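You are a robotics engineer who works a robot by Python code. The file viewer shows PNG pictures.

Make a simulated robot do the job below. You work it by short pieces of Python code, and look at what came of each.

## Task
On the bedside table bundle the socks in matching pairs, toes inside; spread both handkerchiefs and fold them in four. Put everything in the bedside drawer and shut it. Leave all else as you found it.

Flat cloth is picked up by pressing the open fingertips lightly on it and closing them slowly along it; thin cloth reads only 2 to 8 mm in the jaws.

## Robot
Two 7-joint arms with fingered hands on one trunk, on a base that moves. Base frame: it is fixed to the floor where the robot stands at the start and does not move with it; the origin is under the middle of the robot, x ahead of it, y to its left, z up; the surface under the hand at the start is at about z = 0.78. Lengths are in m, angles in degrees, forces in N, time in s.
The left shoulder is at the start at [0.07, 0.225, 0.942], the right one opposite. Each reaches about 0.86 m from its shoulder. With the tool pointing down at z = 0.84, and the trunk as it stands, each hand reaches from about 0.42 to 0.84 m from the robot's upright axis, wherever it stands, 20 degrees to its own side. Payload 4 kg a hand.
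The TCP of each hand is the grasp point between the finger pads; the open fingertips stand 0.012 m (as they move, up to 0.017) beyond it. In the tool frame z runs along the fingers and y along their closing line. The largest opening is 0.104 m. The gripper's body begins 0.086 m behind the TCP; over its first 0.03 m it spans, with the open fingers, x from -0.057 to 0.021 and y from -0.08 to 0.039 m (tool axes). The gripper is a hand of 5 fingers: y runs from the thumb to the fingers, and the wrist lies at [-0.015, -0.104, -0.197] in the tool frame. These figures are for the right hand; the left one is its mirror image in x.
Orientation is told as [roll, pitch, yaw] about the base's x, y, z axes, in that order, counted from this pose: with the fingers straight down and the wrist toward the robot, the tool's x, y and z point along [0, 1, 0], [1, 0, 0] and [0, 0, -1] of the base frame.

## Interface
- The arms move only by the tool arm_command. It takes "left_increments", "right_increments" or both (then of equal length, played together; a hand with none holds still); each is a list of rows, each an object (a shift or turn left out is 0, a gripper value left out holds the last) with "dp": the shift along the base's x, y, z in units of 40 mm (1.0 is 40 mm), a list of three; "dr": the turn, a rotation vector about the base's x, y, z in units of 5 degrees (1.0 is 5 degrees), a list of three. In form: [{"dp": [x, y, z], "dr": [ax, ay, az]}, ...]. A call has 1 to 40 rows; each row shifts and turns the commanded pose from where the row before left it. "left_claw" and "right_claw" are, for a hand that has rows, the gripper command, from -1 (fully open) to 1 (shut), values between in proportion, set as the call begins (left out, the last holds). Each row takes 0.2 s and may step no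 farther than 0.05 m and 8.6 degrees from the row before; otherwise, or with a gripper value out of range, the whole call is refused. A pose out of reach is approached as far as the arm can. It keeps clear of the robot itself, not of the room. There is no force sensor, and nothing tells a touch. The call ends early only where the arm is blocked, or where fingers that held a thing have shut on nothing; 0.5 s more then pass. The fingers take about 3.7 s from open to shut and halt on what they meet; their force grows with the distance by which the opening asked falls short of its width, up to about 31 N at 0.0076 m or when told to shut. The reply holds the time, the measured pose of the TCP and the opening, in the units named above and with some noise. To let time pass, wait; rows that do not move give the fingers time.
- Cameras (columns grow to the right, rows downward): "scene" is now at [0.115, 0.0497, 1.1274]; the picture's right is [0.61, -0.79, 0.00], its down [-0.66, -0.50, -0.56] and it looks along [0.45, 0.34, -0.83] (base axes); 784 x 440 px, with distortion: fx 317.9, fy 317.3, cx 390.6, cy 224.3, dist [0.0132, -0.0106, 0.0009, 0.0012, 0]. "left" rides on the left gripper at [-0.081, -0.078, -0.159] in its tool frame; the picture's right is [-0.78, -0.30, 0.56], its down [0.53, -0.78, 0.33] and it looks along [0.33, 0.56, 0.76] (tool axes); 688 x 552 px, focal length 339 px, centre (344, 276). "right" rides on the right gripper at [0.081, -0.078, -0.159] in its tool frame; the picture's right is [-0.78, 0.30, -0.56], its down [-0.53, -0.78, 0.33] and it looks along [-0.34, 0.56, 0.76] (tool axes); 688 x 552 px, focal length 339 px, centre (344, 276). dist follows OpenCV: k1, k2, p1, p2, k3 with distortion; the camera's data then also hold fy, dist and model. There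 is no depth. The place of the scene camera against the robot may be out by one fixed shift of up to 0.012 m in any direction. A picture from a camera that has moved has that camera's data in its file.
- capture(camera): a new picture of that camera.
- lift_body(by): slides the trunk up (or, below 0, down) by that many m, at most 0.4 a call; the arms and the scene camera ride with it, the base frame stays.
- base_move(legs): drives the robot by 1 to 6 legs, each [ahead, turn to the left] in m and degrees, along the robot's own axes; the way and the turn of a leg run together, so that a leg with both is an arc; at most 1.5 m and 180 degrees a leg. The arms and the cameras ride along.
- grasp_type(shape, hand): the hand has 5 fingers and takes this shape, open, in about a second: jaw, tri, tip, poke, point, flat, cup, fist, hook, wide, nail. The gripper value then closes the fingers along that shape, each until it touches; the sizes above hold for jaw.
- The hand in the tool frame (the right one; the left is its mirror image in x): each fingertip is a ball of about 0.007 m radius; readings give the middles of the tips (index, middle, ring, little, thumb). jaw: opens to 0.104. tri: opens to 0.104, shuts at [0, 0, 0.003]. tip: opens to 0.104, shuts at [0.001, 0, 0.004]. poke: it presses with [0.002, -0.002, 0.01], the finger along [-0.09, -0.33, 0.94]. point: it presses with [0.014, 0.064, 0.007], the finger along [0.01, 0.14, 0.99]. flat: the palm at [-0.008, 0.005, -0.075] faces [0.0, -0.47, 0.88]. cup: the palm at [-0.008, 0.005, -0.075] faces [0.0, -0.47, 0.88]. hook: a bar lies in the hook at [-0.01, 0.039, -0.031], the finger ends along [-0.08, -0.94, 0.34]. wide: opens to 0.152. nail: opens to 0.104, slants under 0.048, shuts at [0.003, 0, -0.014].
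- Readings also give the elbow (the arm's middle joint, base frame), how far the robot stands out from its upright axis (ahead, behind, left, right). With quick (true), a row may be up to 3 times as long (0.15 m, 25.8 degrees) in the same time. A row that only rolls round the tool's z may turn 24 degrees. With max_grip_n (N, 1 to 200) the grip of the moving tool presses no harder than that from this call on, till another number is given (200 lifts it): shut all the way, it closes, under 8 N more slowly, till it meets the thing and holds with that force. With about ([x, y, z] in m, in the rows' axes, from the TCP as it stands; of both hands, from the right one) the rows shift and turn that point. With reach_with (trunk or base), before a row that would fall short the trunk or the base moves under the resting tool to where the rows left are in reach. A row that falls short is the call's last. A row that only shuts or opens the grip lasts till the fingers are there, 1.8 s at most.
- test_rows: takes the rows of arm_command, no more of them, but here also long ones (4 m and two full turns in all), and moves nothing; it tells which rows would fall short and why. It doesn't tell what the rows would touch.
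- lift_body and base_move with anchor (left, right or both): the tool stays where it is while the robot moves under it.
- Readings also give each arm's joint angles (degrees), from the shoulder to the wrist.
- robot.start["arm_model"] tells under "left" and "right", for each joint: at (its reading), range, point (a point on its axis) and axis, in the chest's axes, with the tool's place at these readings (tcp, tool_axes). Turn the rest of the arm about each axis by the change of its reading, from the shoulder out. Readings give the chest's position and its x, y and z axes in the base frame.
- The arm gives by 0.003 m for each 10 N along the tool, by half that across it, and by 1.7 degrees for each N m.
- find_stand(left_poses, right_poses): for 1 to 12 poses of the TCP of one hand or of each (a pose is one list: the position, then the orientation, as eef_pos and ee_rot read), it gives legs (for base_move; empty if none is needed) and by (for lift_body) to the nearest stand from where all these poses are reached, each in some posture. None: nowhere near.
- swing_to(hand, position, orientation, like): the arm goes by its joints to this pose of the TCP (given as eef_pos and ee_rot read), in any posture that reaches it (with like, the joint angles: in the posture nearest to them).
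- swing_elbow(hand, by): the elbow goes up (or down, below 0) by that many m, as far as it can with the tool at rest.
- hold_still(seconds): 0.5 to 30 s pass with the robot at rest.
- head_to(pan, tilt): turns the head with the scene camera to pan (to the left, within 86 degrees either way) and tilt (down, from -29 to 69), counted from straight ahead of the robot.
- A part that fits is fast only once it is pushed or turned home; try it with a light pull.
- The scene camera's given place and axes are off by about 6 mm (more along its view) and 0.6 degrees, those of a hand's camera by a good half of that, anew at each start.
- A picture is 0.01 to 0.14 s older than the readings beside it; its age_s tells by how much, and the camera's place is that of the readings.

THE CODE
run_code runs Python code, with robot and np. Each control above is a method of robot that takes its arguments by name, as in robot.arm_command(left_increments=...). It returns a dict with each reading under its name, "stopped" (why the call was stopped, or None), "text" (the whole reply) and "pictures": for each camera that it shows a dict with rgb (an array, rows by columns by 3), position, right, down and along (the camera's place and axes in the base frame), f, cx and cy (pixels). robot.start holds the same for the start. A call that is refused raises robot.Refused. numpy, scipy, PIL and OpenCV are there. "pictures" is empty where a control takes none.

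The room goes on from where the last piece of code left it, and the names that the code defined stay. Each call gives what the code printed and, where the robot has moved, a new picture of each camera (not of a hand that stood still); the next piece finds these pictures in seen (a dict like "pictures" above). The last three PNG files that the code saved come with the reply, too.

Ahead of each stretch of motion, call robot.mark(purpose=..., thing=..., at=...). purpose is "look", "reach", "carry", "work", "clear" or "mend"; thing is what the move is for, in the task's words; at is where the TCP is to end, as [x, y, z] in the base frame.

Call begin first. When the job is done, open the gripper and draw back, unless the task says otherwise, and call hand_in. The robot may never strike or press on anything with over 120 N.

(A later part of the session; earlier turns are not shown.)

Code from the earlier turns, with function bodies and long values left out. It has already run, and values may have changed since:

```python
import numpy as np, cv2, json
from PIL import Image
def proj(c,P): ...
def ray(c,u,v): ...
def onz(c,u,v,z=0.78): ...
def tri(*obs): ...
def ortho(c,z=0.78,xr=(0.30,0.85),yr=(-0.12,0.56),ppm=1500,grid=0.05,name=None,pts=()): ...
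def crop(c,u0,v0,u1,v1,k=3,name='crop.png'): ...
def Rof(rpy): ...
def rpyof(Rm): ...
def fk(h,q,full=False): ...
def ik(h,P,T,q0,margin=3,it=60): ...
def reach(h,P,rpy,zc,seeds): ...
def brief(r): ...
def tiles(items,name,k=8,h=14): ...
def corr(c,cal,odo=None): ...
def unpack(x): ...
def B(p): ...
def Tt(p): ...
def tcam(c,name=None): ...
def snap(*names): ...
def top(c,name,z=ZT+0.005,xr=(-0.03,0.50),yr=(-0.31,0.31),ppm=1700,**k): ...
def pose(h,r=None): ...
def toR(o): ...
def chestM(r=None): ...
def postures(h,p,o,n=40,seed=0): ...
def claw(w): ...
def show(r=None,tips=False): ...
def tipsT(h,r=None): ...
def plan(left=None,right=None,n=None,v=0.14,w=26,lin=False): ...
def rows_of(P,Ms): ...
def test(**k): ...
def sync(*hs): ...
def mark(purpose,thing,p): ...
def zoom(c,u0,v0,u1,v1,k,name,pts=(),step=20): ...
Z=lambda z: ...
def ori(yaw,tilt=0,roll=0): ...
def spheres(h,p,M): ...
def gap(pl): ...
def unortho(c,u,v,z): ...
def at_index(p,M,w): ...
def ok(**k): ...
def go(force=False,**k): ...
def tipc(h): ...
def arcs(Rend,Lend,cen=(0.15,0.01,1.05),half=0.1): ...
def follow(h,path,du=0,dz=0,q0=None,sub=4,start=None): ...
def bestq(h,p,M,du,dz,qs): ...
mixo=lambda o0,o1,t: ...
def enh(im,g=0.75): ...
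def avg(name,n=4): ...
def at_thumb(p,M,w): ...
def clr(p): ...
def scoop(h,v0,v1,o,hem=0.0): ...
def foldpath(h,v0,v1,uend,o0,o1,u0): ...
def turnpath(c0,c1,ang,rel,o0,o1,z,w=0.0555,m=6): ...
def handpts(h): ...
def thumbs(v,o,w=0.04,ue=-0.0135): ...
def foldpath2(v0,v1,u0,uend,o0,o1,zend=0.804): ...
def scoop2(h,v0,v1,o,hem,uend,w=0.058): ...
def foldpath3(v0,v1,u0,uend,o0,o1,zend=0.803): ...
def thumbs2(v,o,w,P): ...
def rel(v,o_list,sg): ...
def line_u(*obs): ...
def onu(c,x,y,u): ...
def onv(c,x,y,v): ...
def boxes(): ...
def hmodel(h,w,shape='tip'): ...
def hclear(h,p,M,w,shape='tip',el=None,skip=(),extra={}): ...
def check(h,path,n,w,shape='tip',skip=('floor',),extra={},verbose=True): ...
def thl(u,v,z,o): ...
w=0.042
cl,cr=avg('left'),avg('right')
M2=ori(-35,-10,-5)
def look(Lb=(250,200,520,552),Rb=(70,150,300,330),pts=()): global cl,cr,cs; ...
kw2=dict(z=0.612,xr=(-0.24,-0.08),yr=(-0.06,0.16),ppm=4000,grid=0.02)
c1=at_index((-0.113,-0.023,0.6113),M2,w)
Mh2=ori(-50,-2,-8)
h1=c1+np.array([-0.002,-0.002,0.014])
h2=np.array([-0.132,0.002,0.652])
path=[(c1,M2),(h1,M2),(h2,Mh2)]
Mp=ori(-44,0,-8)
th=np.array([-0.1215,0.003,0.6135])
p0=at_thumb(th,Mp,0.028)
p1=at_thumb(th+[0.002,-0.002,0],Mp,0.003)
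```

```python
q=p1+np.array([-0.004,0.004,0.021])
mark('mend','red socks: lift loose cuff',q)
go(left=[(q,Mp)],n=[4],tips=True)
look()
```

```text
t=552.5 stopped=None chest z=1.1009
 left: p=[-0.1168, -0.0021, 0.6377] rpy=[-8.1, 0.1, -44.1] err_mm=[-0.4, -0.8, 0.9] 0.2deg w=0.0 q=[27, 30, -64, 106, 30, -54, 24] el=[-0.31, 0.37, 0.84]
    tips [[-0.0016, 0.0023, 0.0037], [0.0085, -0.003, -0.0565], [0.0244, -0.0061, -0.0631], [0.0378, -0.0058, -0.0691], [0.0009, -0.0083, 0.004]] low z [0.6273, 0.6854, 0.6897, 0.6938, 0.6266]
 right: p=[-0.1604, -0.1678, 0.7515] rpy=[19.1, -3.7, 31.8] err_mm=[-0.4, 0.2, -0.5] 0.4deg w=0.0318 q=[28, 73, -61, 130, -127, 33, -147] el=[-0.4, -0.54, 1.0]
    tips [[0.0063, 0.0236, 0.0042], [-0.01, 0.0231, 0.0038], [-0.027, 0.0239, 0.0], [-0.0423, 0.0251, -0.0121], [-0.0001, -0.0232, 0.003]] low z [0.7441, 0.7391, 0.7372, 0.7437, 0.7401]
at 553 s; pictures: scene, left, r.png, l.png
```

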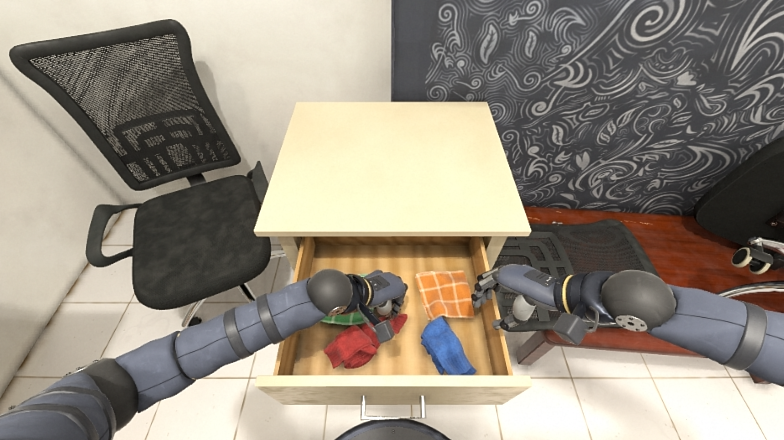

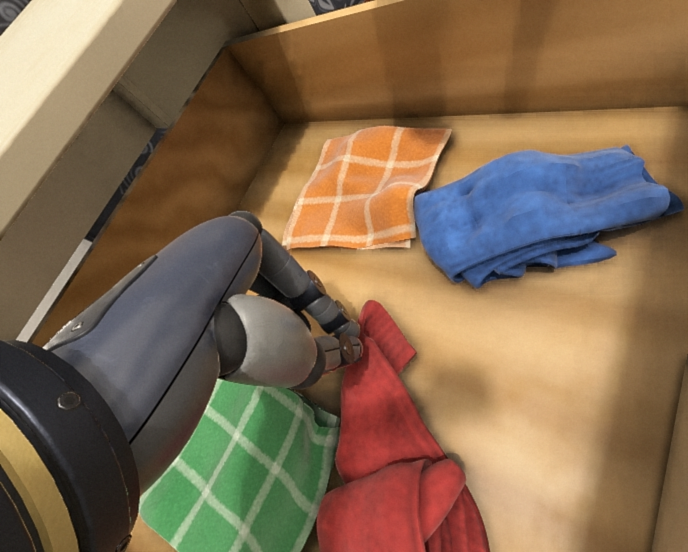

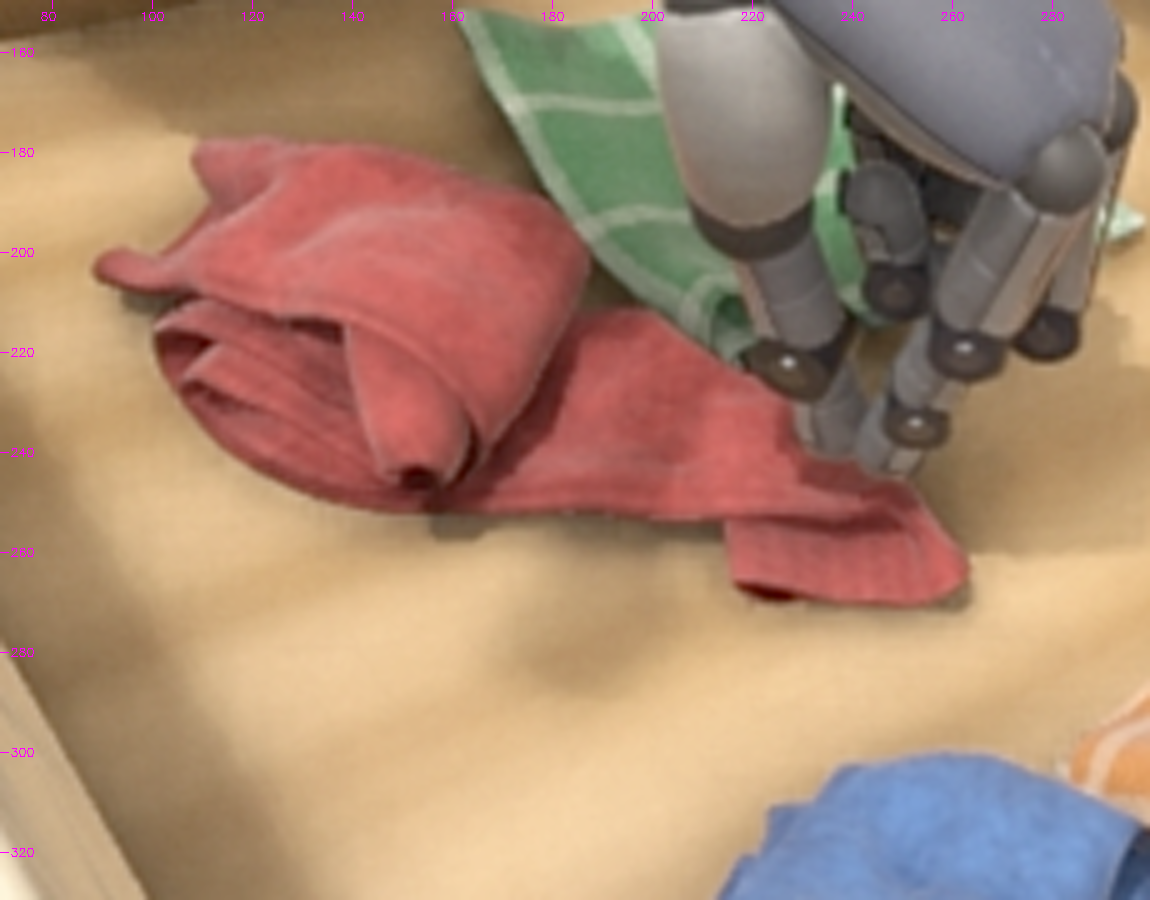

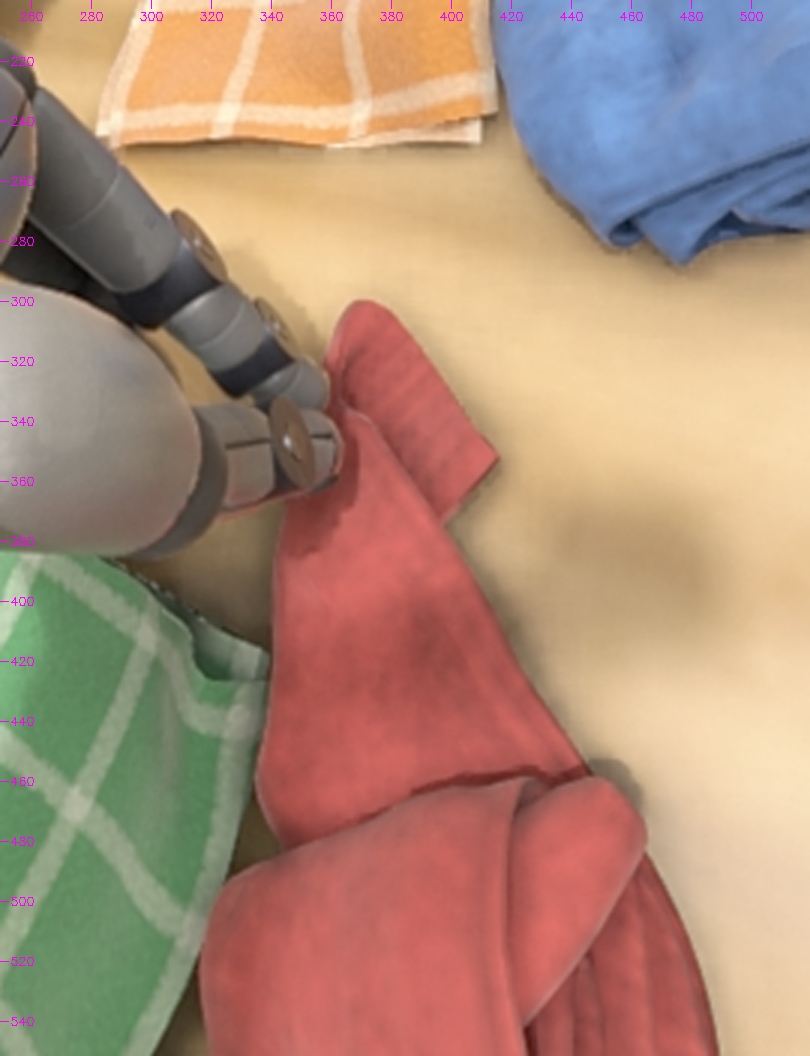

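```python
for nm,l,r in [('L',(415,352),(216,267)),('cross',(397,374),(214,253)),('apex',(366,336),(250,251)),('R',(372,300),(263,264))]:
    print(nm,tri((cl,*l),(cr,*r)))
kw3=dict(z=0.610,xr=(-0.19,-0.07),yr=(-0.07,0.09),ppm=5000,grid=0.01)
Image.fromarray(np.vstack([top(cl,None,**kw3),top(cr,None,**kw3)])).save('t.png')
for yaw,roll in [(0,-8),(10,-8),(20,-8),(20,-15),(30,-15),(10,-15),(20,-25)]:
    M=ori(yaw,0,roll); p=np.array([-0.122,-0.008,0.617])
    path=[(p+[0,0,0.03],M),(p,M),(np.array([-0.15,0.045,0.68]),M),(np.array([-0.185,0.095,0.635]),ori(yaw-25,-8,roll))]
    print(yaw,roll,check('left',path,[12,3,6,6],0.04,'tip',verbose=False),ok(left=path,n=[12,3,6,6]))
```

```text
L (array([-0.15104807, -0.01090182,  0.61548889]), [0.0004, 0.0004])
cross (array([-0.14518215,  0.00460699,  0.61644542]), [0.0005, 0.0005])
apex (array([-0.11314873, -0.00958889,  0.61328208]), [0.0029, 0.0029])
R (array([-0.11078061, -0.03243976,  0.61716241]), [0.0014, 0.0014])
0 -8 ((-0.004, 'fore', 'panel'), True) (True, 'every row is in reach', np.float64(0.067))
10 -8 ((-0.006, 'fore', 'panel'), True) (True, 'every row is in reach', np.float64(0.049))
20 -8 ((-0.005, 'fore', 'panel'), True) (True, 'every row is in reach', np.float64(0.032))
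20 -15 ((-0.011, 'fore', 'panel'), True) (True, 'every row is in reach', np.float64(0.053))
30 -15 ((-0.009, 'fore', 'panel'), True) (True, 'every row is in reach', np.float64(0.038))
10 -15 ((-0.01, 'fore', 'panel'), True) (True, 'every row is in reach', np.float64(0.07))
20 -25 ((-0.02, 'fore', 'panel'), True) (True, 'every row is in reach', np.float64(0.086))
at 556 s; pictures: scene, t.png
```

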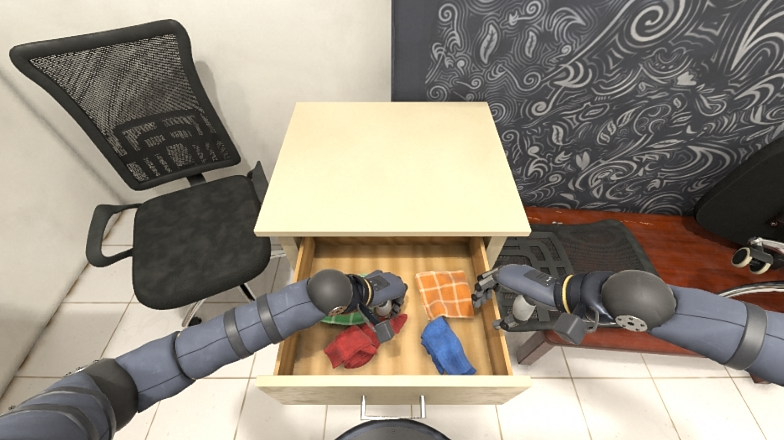

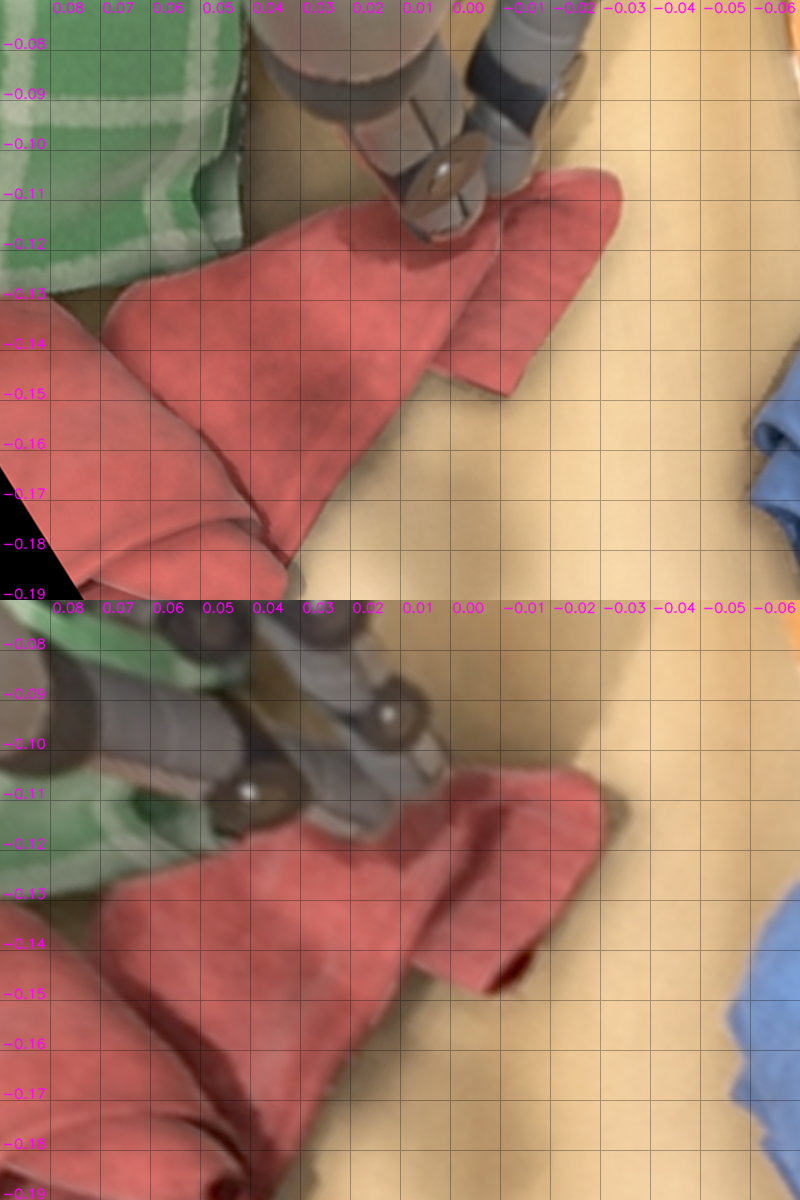

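```python
Ma=ori(-26,-4,-6); Mb=ori(-26,-11,-6)
w0=0.040
th=np.array([-0.138,0.008,0.615])
pa=at_thumb(th,Ma,w0); pa[2]+=0.6115-(pa+Ma@np.array([0,w0/2+0.007,0.004]))[2]
pb=at_thumb(th+[0.005,-0.002,0],Mb,0.004); pb[2]+=0.6115-(pb+Mb@np.array([0,0.009,0.004]))[2]
print(pa,pb,'index',pa+Ma@np.array([0,w0/2+0.007,0.004]),'thumb',pa+Ma@np.array([0,-w0/2-0.008,0.003]))
car=[(np.array([-0.137,0.018,0.650]),ori(-32,-10,-6)),(np.array([-0.155,0.052,0.668]),ori(-42,-10,-6)),(np.array([-0.178,0.085,0.652]),ori(-50,-12,-6))]
print(check('left',[(pa,Ma),(pb,Mb)]+car,[6,6,4,4,4],0.03,'tip',verbose=False),ok(left=[(pa,Ma),(pb,Mb)]+car,n=[6,6,4,4,4]))
mark('mend','red socks: pinch loose cuff',pa)
go(left=[(pa+[0,0,0.024],Ma),(pa+[0,0,0.02],Ma),(pa,Ma)],n=[5,2,4],lw=w0,grip=200,tips=True)
look()
```

```text
[-0.11257054 -0.00405388  0.61735182] [-0.12352805  0.00172912  0.61712228] index [-0.08879492 -0.01611522  0.6115    ] thumb [-0.138       0.008       0.61632871]
((0.008, 'fore', 'panel'), True) (True, 'every row is in reach', np.float64(0.088))
t=560.7 stopped=None chest z=1.1004
 left: p=[-0.1128, -0.0045, 0.6184] rpy=[-6.3, 4.1, -25.8] err_mm=[-0.3, -0.5, 1.0] 0.4deg w=0.0388 q=[22, 24, -62, 105, 14, -64, 42] el=[-0.33, 0.34, 0.82]
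    tips [[-0.0004, 0.0269, 0.0048], [0.0076, -0.0021, -0.0471], [0.0251, -0.0066, -0.0557], [0.0372, -0.0077, -0.0621], [0.0001, -0.0279, 0.0031]] low z [0.6048, 0.6574, 0.6643, 0.6694, 0.6103]
 right: p=[-0.1604, -0.1678, 0.7514] rpy=[19.1, -3.7, 31.8] err_mm=[-0.4, 0.2, -0.6] 0.4deg w=0.0318 q=[28, 73, -61, 130, -127, 33, -147] el=[-0.4, -0.54, 1.0]
    tips [[0.0063, 0.0236, 0.0042], [-0.01, 0.0231, 0.0038], [-0.027, 0.0239, 0.0], [-0.0423, 0.0251, -0.0121], [-0.0001, -0.0232, 0.003]] low z [0.744, 0.739, 0.7371, 0.7436, 0.74]
at 561 s; pictures: scene, left, r.png, l.png
```

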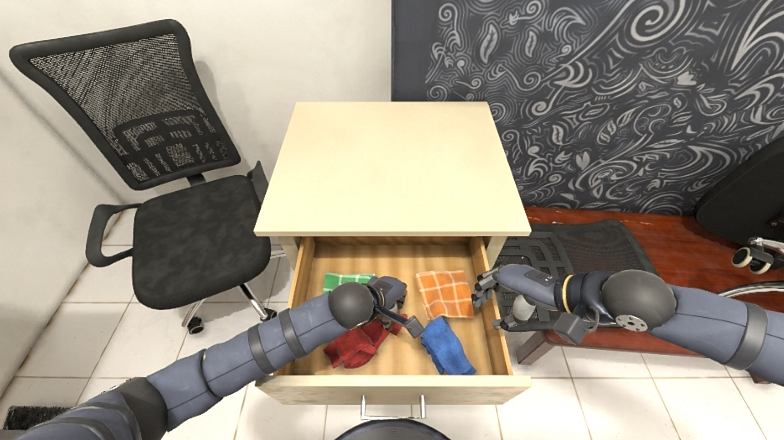

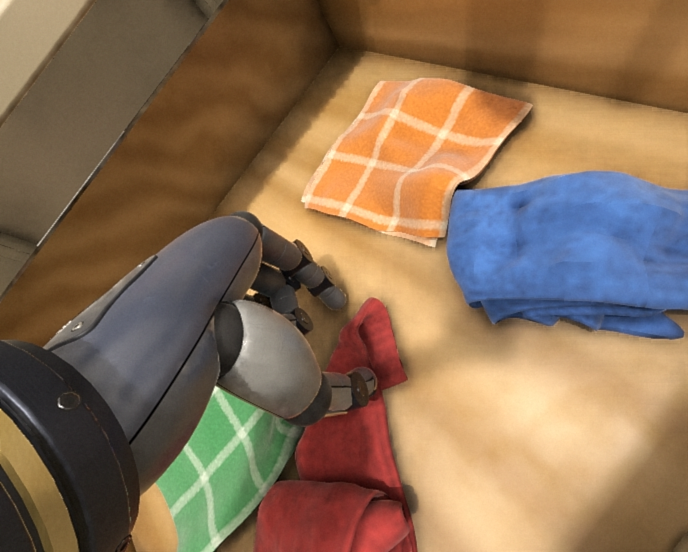

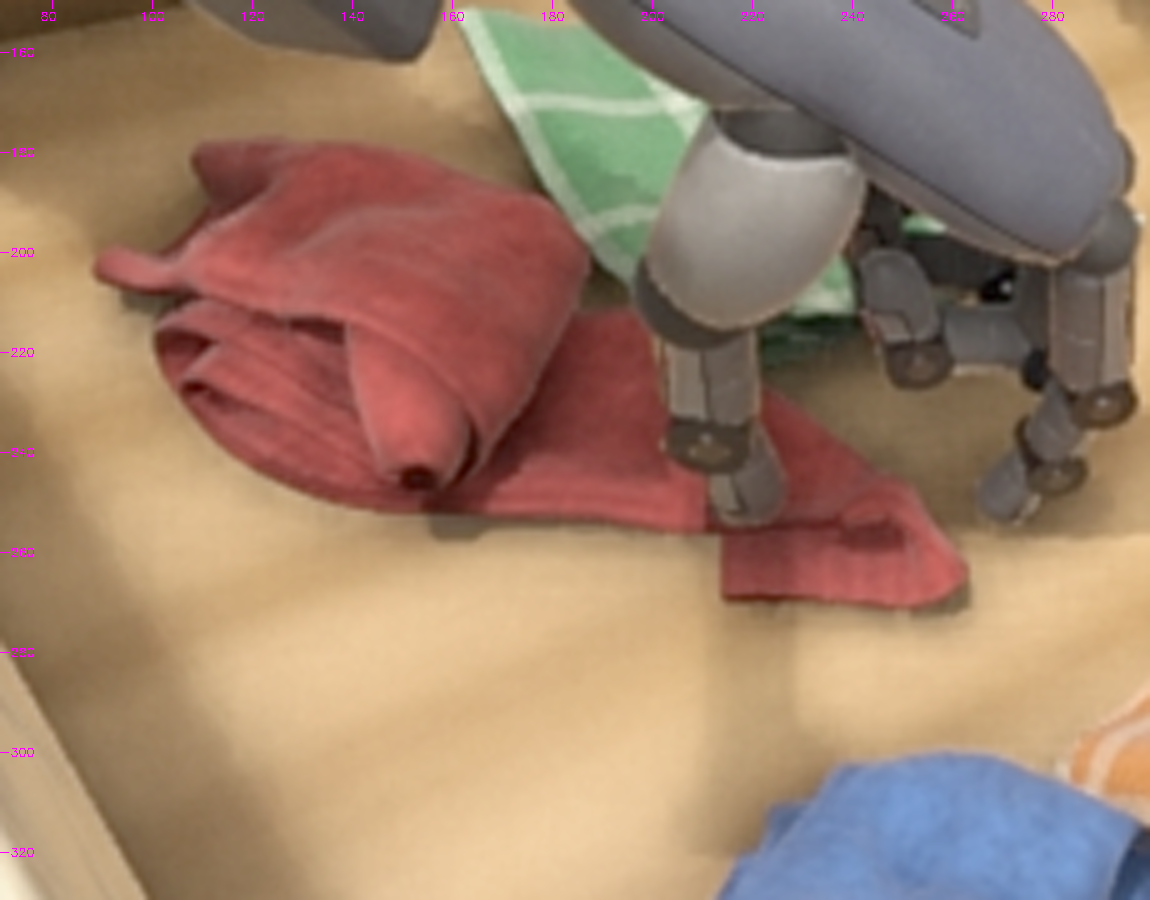

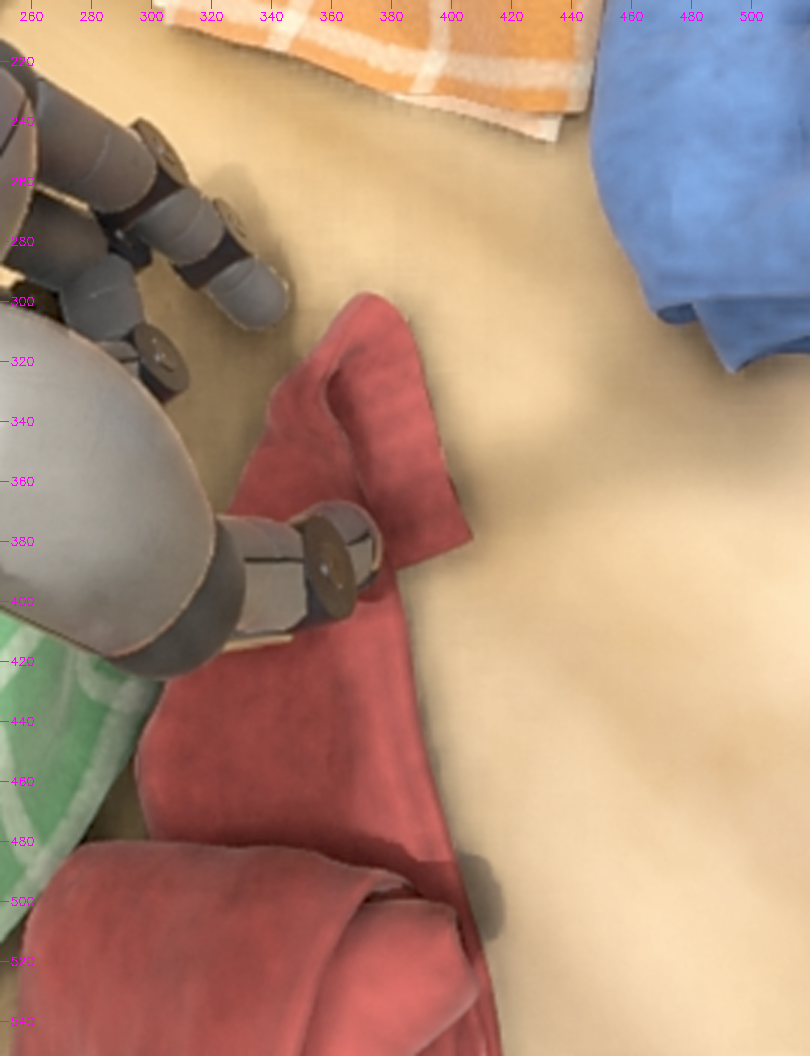

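```python
d=np.array([0,0,-0.0014])
go(left=[(pa+d,Ma),(pb+d,Mb),(pb+d,Mb)],n=[1,6,3],lw=0.0,grip=9,tips=True)
look()
```

```text
t=563.2 stopped=None chest z=1.1004
 left: p=[-0.1234, 0.0009, 0.6173] rpy=[-5.9, 11.0, -25.7] err_mm=[0.1, -0.8, 1.6] 0.3deg w=0.0 q=[24, 22, -62, 104, 19, -71, 41] el=[-0.32, 0.33, 0.82]
    tips [[-0.0009, 0.0032, 0.0037], [0.0078, -0.0033, -0.0524], [0.024, -0.0069, -0.0609], [0.0358, -0.0081, -0.0671], [0.0013, -0.0111, 0.0046]] low z [0.6062, 0.6613, 0.6687, 0.6738, 0.6078]
 right: p=[-0.1606, -0.1678, 0.7515] rpy=[19.1, -3.7, 31.8] err_mm=[-0.6, 0.2, -0.5] 0.4deg w=0.0318 q=[28, 73, -61, 130, -127, 33, -147] el=[-0.4, -0.54, 1.0]
    tips [[0.0063, 0.0236, 0.0042], [-0.01, 0.0231, 0.0038], [-0.027, 0.0239, 0.0], [-0.0423, 0.0251, -0.0121], [-0.0001, -0.0232, 0.003]] low z [0.7441, 0.7391, 0.7372, 0.7437, 0.7401]
at 563 s; pictures: scene, left, r.png, l.png
```

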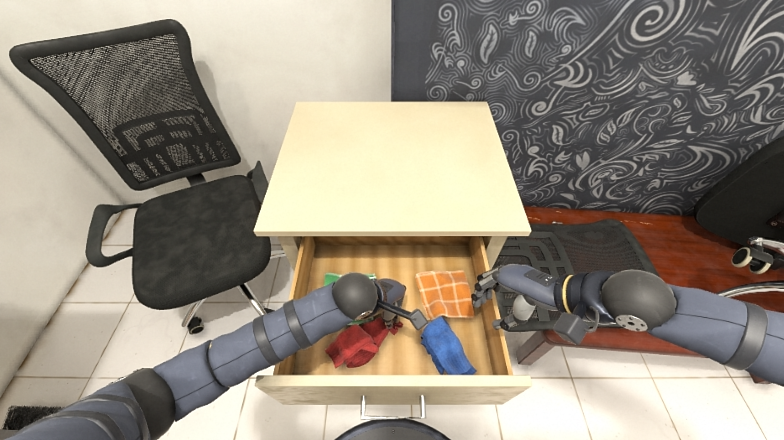

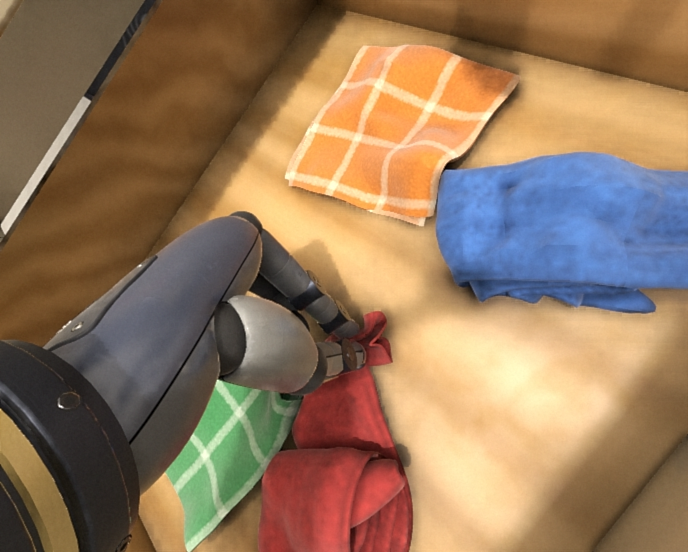

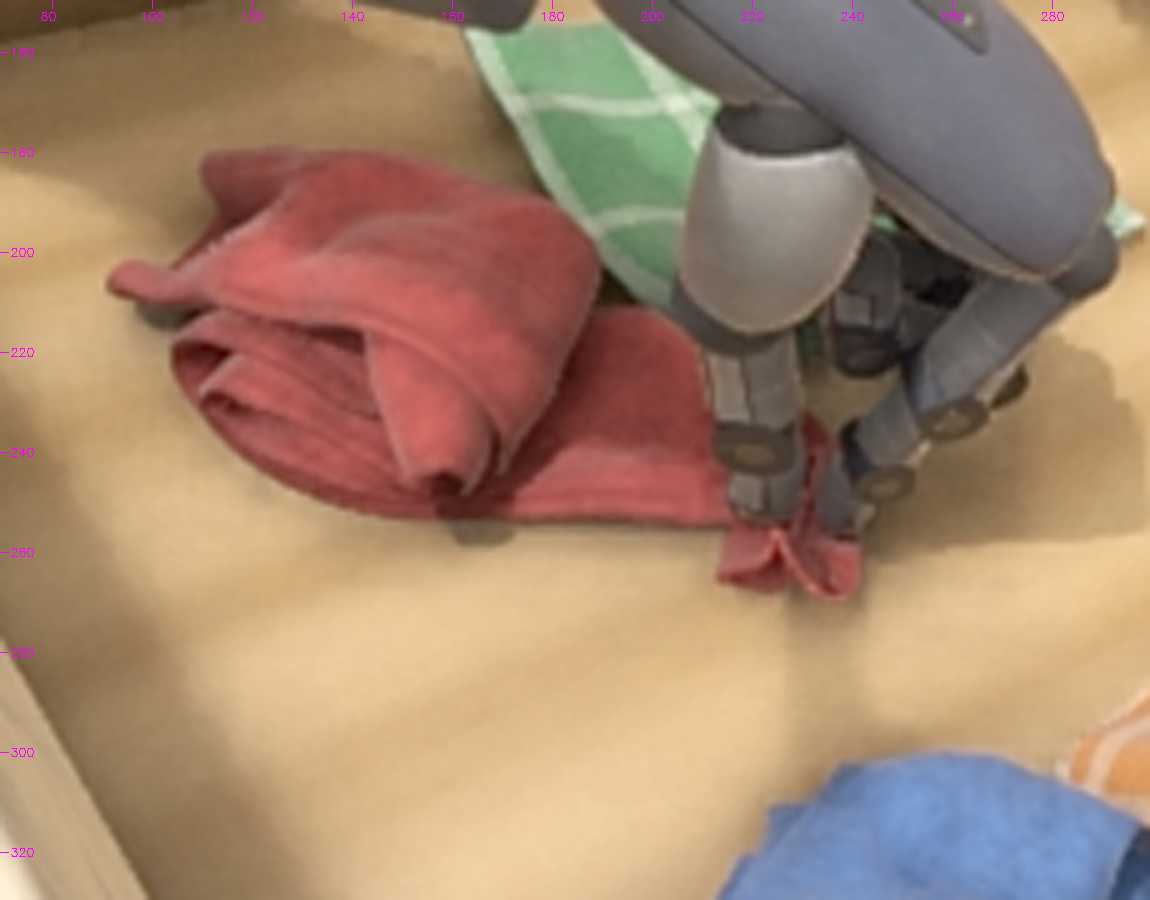

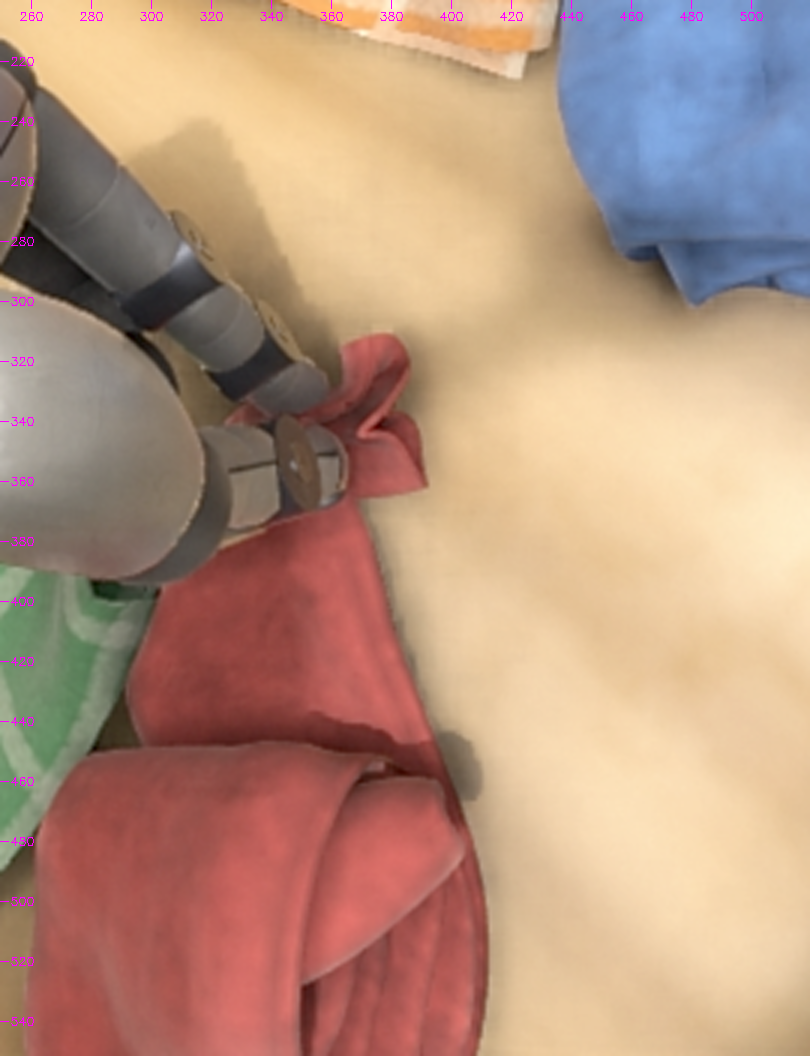

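```python
car=[(np.array([-0.133,0.015,0.646]),ori(-36,-10,-5)),(np.array([-0.150,0.046,0.668]),ori(-48,-10,-5)),(np.array([-0.172,0.080,0.657]),ori(-58,-10,-5))]
print(check('left',car,[4,4,4],0.005,'tip',verbose=False))
mark('mend','red socks: wrap loose leg over the roll',car[-1][0])
try: go(left=car,n=[4,4,4],tips=True)
except RuntimeError as e: print(e)
look(Lb=(250,200,520,520),Rb=(60,120,260,300))
```

```text
((0.021, 'fore', 'panel'), True)
t=566.1 stopped=None chest z=1.1004
 left: p=[-0.1721, 0.0792, 0.6578] rpy=[-5.3, 10.2, -58.1] err_mm=[-0.1, -0.8, 0.8] 0.4deg w=0.0 q=[28, 42, -64, 118, 44, -64, 9] el=[-0.32, 0.43, 0.88]
    tips [[-0.0009, 0.0032, 0.0037], [0.0073, -0.002, -0.0594], [0.0249, -0.0053, -0.0649], [0.0365, -0.005, -0.0704], [0.0013, -0.0111, 0.0046]] low z [0.6467, 0.7087, 0.7131, 0.7174, 0.6481]
 right: p=[-0.1604, -0.1678, 0.7514] rpy=[19.1, -3.7, 31.8] err_mm=[-0.4, 0.2, -0.6] 0.4deg w=0.0318 q=[28, 73, -61, 130, -127, 33, -147] el=[-0.4, -0.54, 1.0]
    tips [[0.0063, 0.0236, 0.0042], [-0.01, 0.0231, 0.0038], [-0.027, 0.0239, 0.0], [-0.0423, 0.0251, -0.0121], [-0.0001, -0.0232, 0.003]] low z [0.744, 0.739, 0.7371, 0.7436, 0.74]
at 566 s; pictures: scene, left, r.png, l.png
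```

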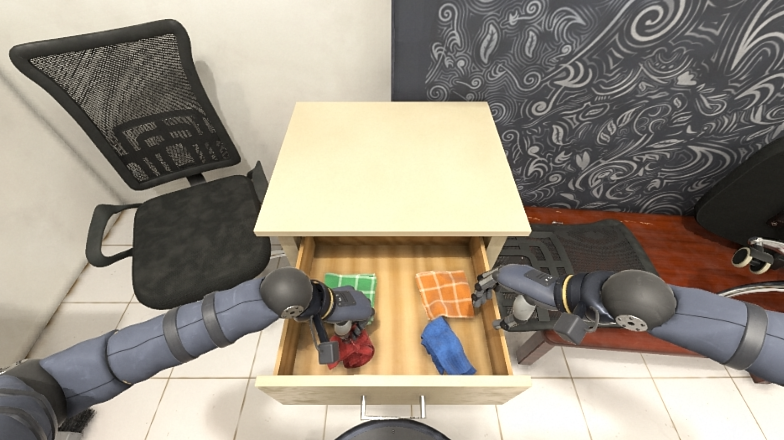

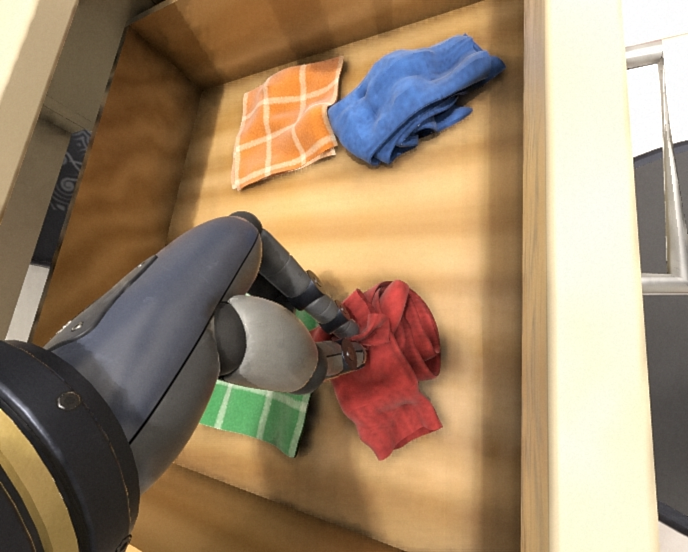

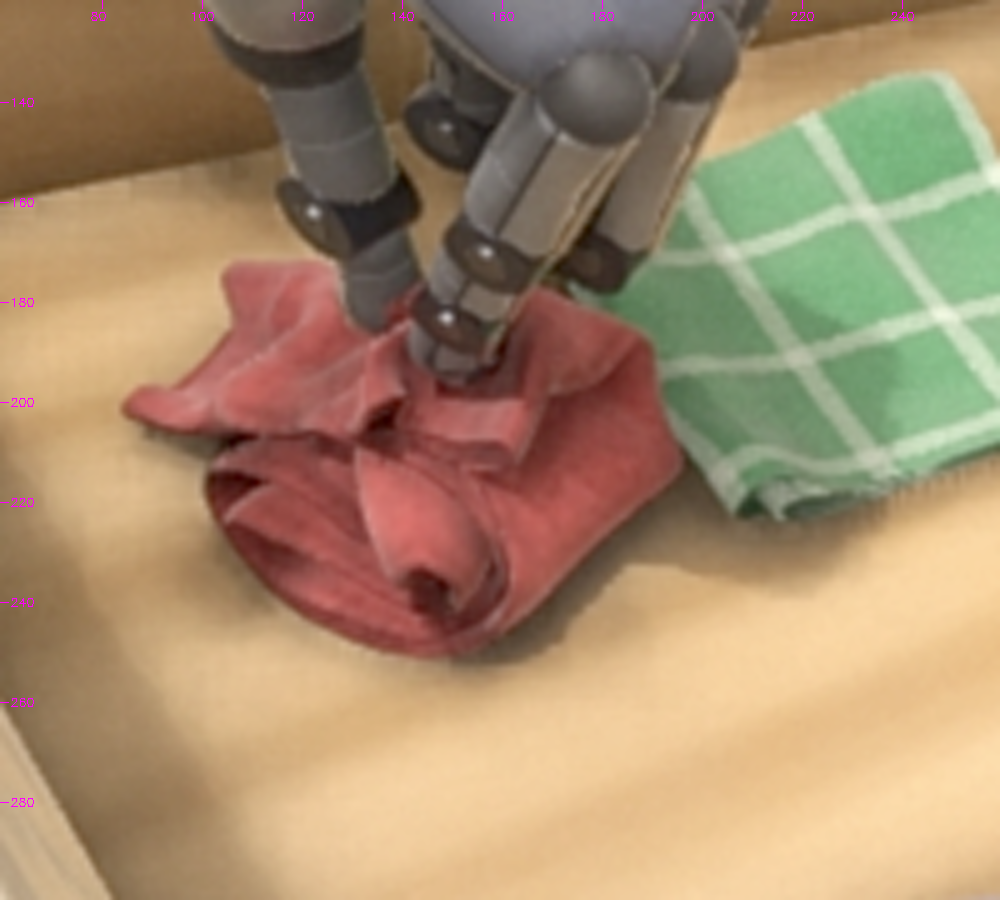

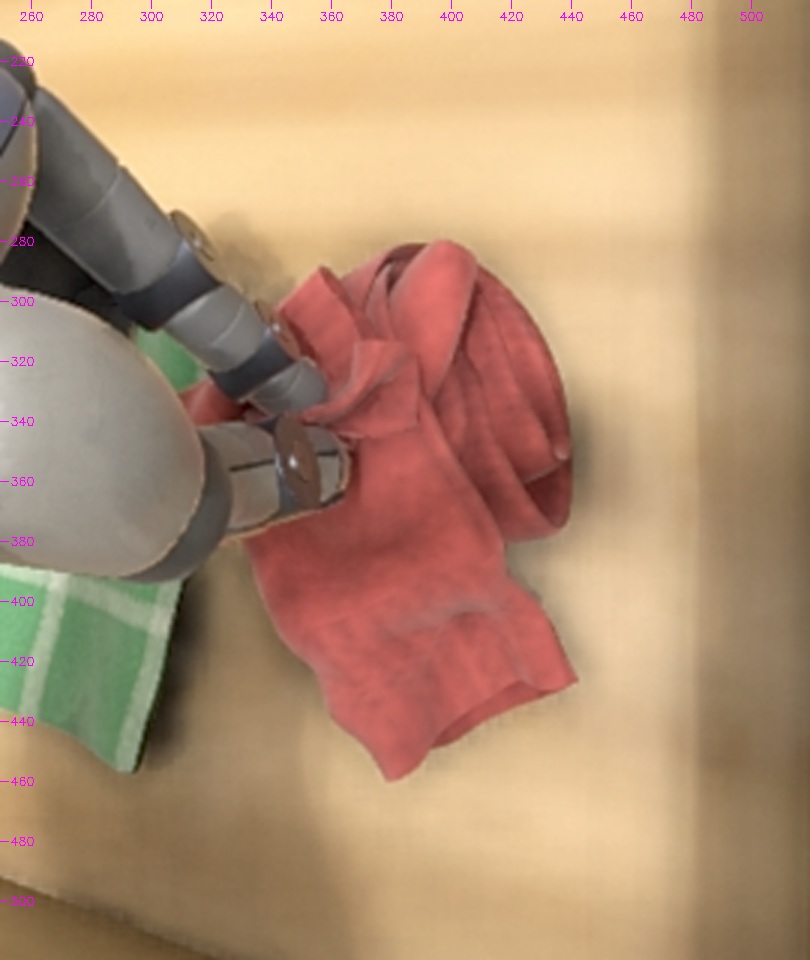

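```python
M1=ori(-60,-12,-5); M3=ori(-60,-22,-5)
pd=np.array([-0.1805,0.094,0.636])
ip=pd+M1@np.array([0,0.004,0.004])
po=at_index(ip+[-0.001,0.002,-0.001],M3,0.024)
print(ip,po,check('left',[(pd,M1),(po,M3)],[4,6],0.024,'tip',verbose=False))
mark('mend','red socks: lay the leg on the roll',pd)
go(left=[(pd,M1)],n=[4])
go(left=[(po,M3),(po,M3)],n=[5,1],lw=0.024,grip=200,tips=True)
look(Lb=(250,200,520,520),Rb=(60,120,260,300))
```

```text
[-0.17925986  0.09115477  0.63127065] [-0.18801983  0.10729268  0.6410828 ] ((0.038, 'cam', 'panel'), True)
t=567.2 stopped=None chest z=1.1004
 left: p=[-0.1807, 0.0935, 0.6375] rpy=[-5.2, 11.8, -59.7] err_mm=[-0.2, -0.5, 1.5] 0.4deg w=0.0 q=[27, 43, -65, 116, 44, -62, 6] el=[-0.33, 0.44, 0.88]
 right: p=[-0.1605, -0.1678, 0.7514] rpy=[19.1, -3.7, 31.8] err_mm=[-0.5, 0.2, -0.6] 0.4deg w=0.0318 q=[28, 73, -61, 130, -127, 33, -147] el=[-0.4, -0.54, 1.0]
t=569.0 stopped=None chest z=1.1004
 left: p=[-0.1881, 0.1058, 0.6428] rpy=[-4.9, 21.6, -59.6] err_mm=[-0.0, -1.5, 1.7] 0.5deg w=0.0297 q=[31, 40, -67, 115, 46, -74, 9] el=[-0.31, 0.42, 0.88]
    tips [[0.0002, 0.0218, 0.0027], [0.0085, -0.0047, -0.0476], [0.0249, -0.0072, -0.055], [0.0367, -0.0081, -0.0616], [0.0001, -0.0201, 0.0034]] low z [0.6253, 0.681, 0.6874, 0.6929, 0.64]
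 right: p=[-0.1605, -0.1678, 0.7514] rpy=[19.1, -3.7, 31.8] err_mm=[-0.5, 0.2, -0.6] 0.4deg w=0.0318 q=[28, 73, -61, 130, -127, 33, -147] el=[-0.4, -0.54, 1.0]
    tips [[0.0063, 0.0236, 0.0042], [-0.01, 0.0231, 0.0038], [-0.027, 0.0239, 0.0], [-0.0423, 0.0251, -0.0121], [-0.0001, -0.0232, 0.003]] low z [0.744, 0.739, 0.7371, 0.7436, 0.74]
at 569 s; pictures: scene, left, r.png, l.png
```

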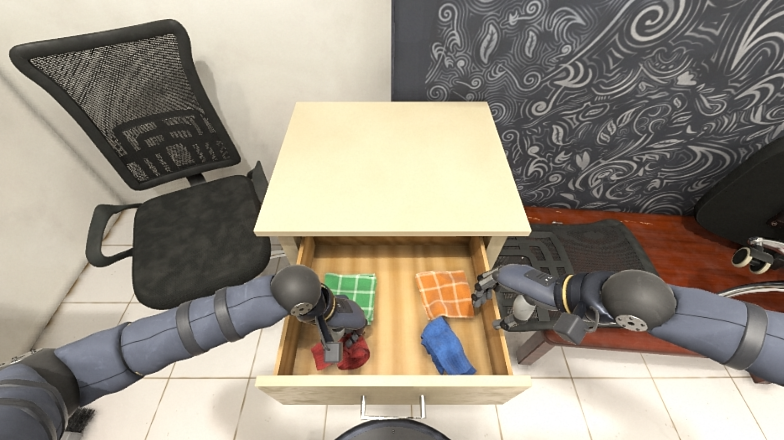

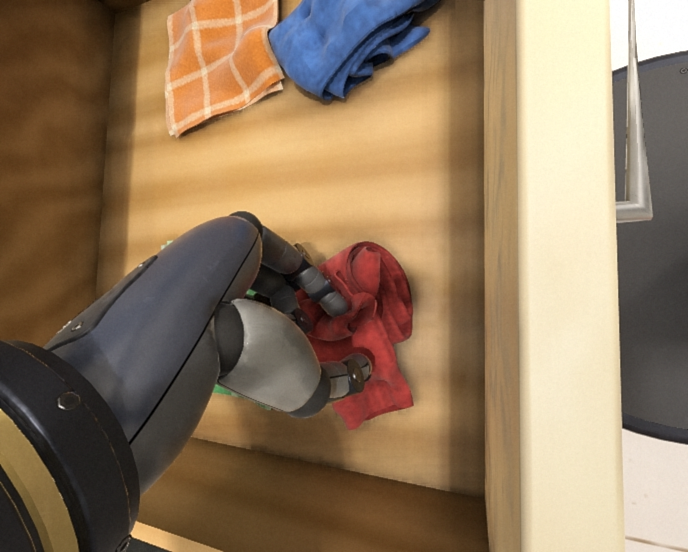

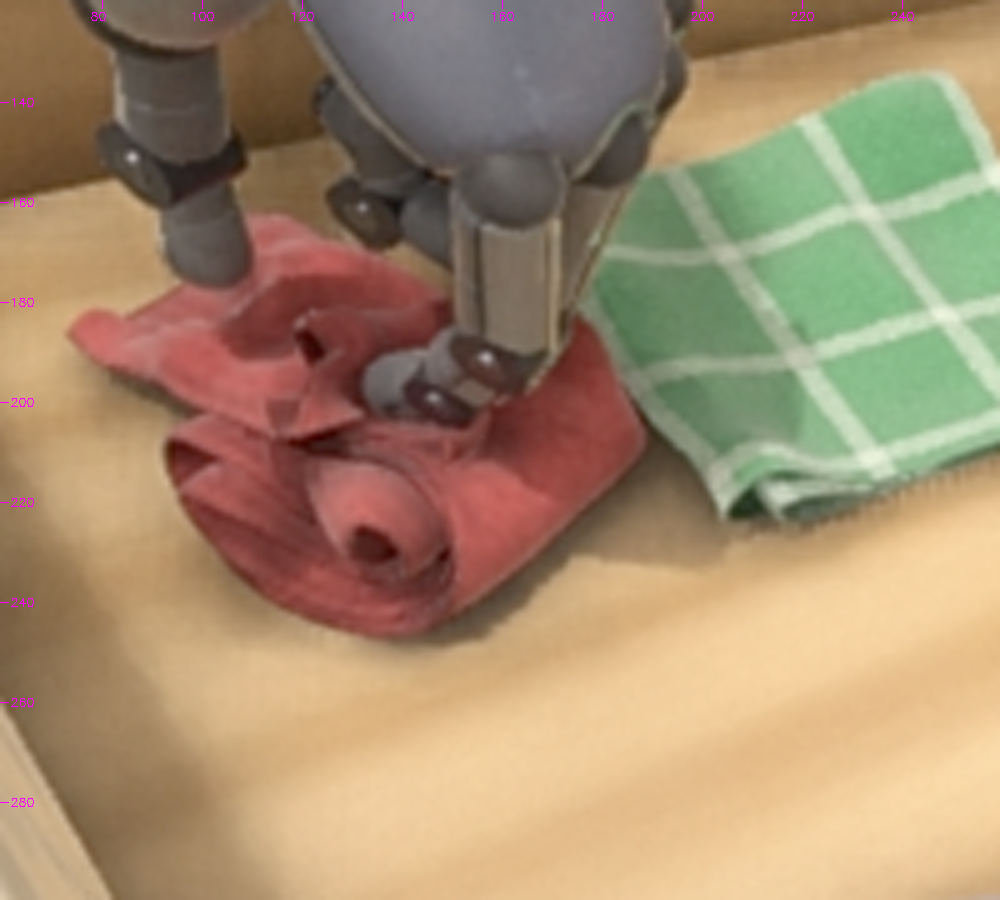

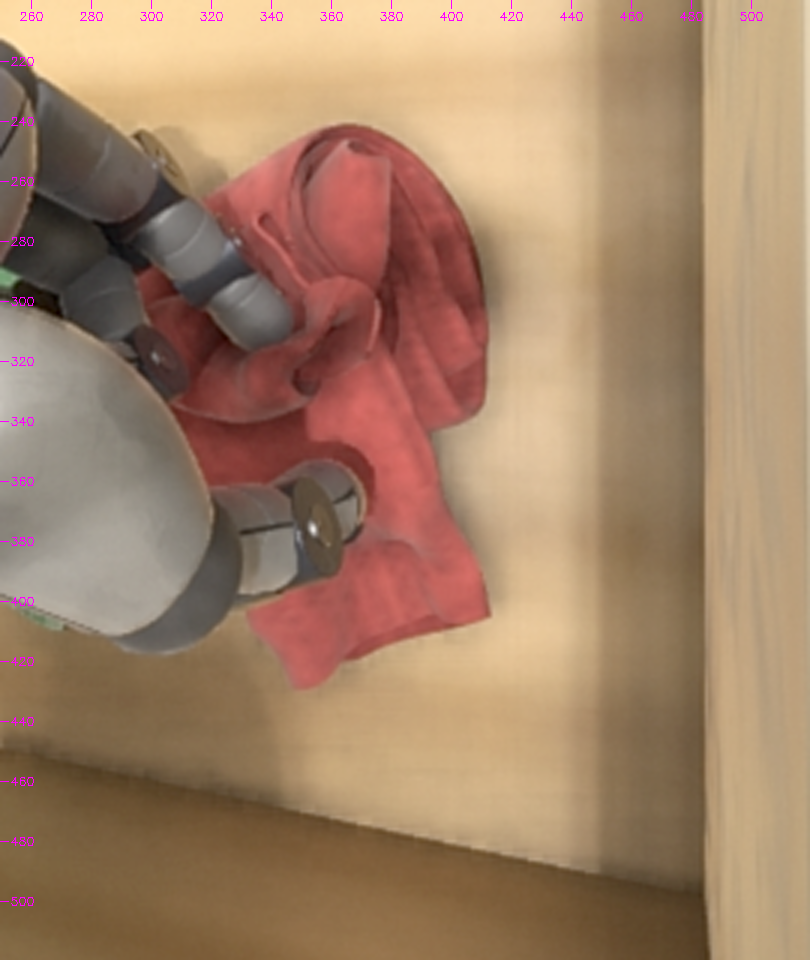

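```python
e1=po+np.array([-0.004,0.009,0.006]); e2=po+np.array([-0.007,0.02,0.02]); e3=po+np.array([0.0,0.015,0.05])
path=[(e1,M3),(e2,ori(-60,-18,-5)),(e3,ori(-62,-8,-6))]
print(check('left',path,[3,3,3],0.03,'tip',verbose=False))
mark('clear','red socks',e3)
go(left=path,n=[3,3,3])
look(Lb=(250,200,520,520),Rb=(50,120,250,300))
kw4=dict(z=0.618,xr=(-0.26,-0.10),yr=(-0.01,0.21),ppm=4000,grid=0.02)
Image.fromarray(np.vstack([top(cl,None,**kw4),top(cr,None,**kw4)])).save('t.png')
```

```text
((0.038, 'tip_', 'wl'), True)
t=571.3 stopped=None chest z=1.1004
 left: p=[-0.1881, 0.1207, 0.6927] rpy=[-5.9, 8.1, -61.8] err_mm=[-0.1, -1.6, 1.6] 0.2deg w=0.0245 q=[29, 53, -62, 125, 53, -60, 3] el=[-0.34, 0.48, 0.92]
 right: p=[-0.1604, -0.1678, 0.7514] rpy=[19.1, -3.7, 31.8] err_mm=[-0.4, 0.2, -0.6] 0.4deg w=0.0318 q=[28, 73, -61, 130, -127, 33, -147] el=[-0.4, -0.54, 1.0]
at 571 s; pictures: scene, left, r.png, l.png, t.png
```

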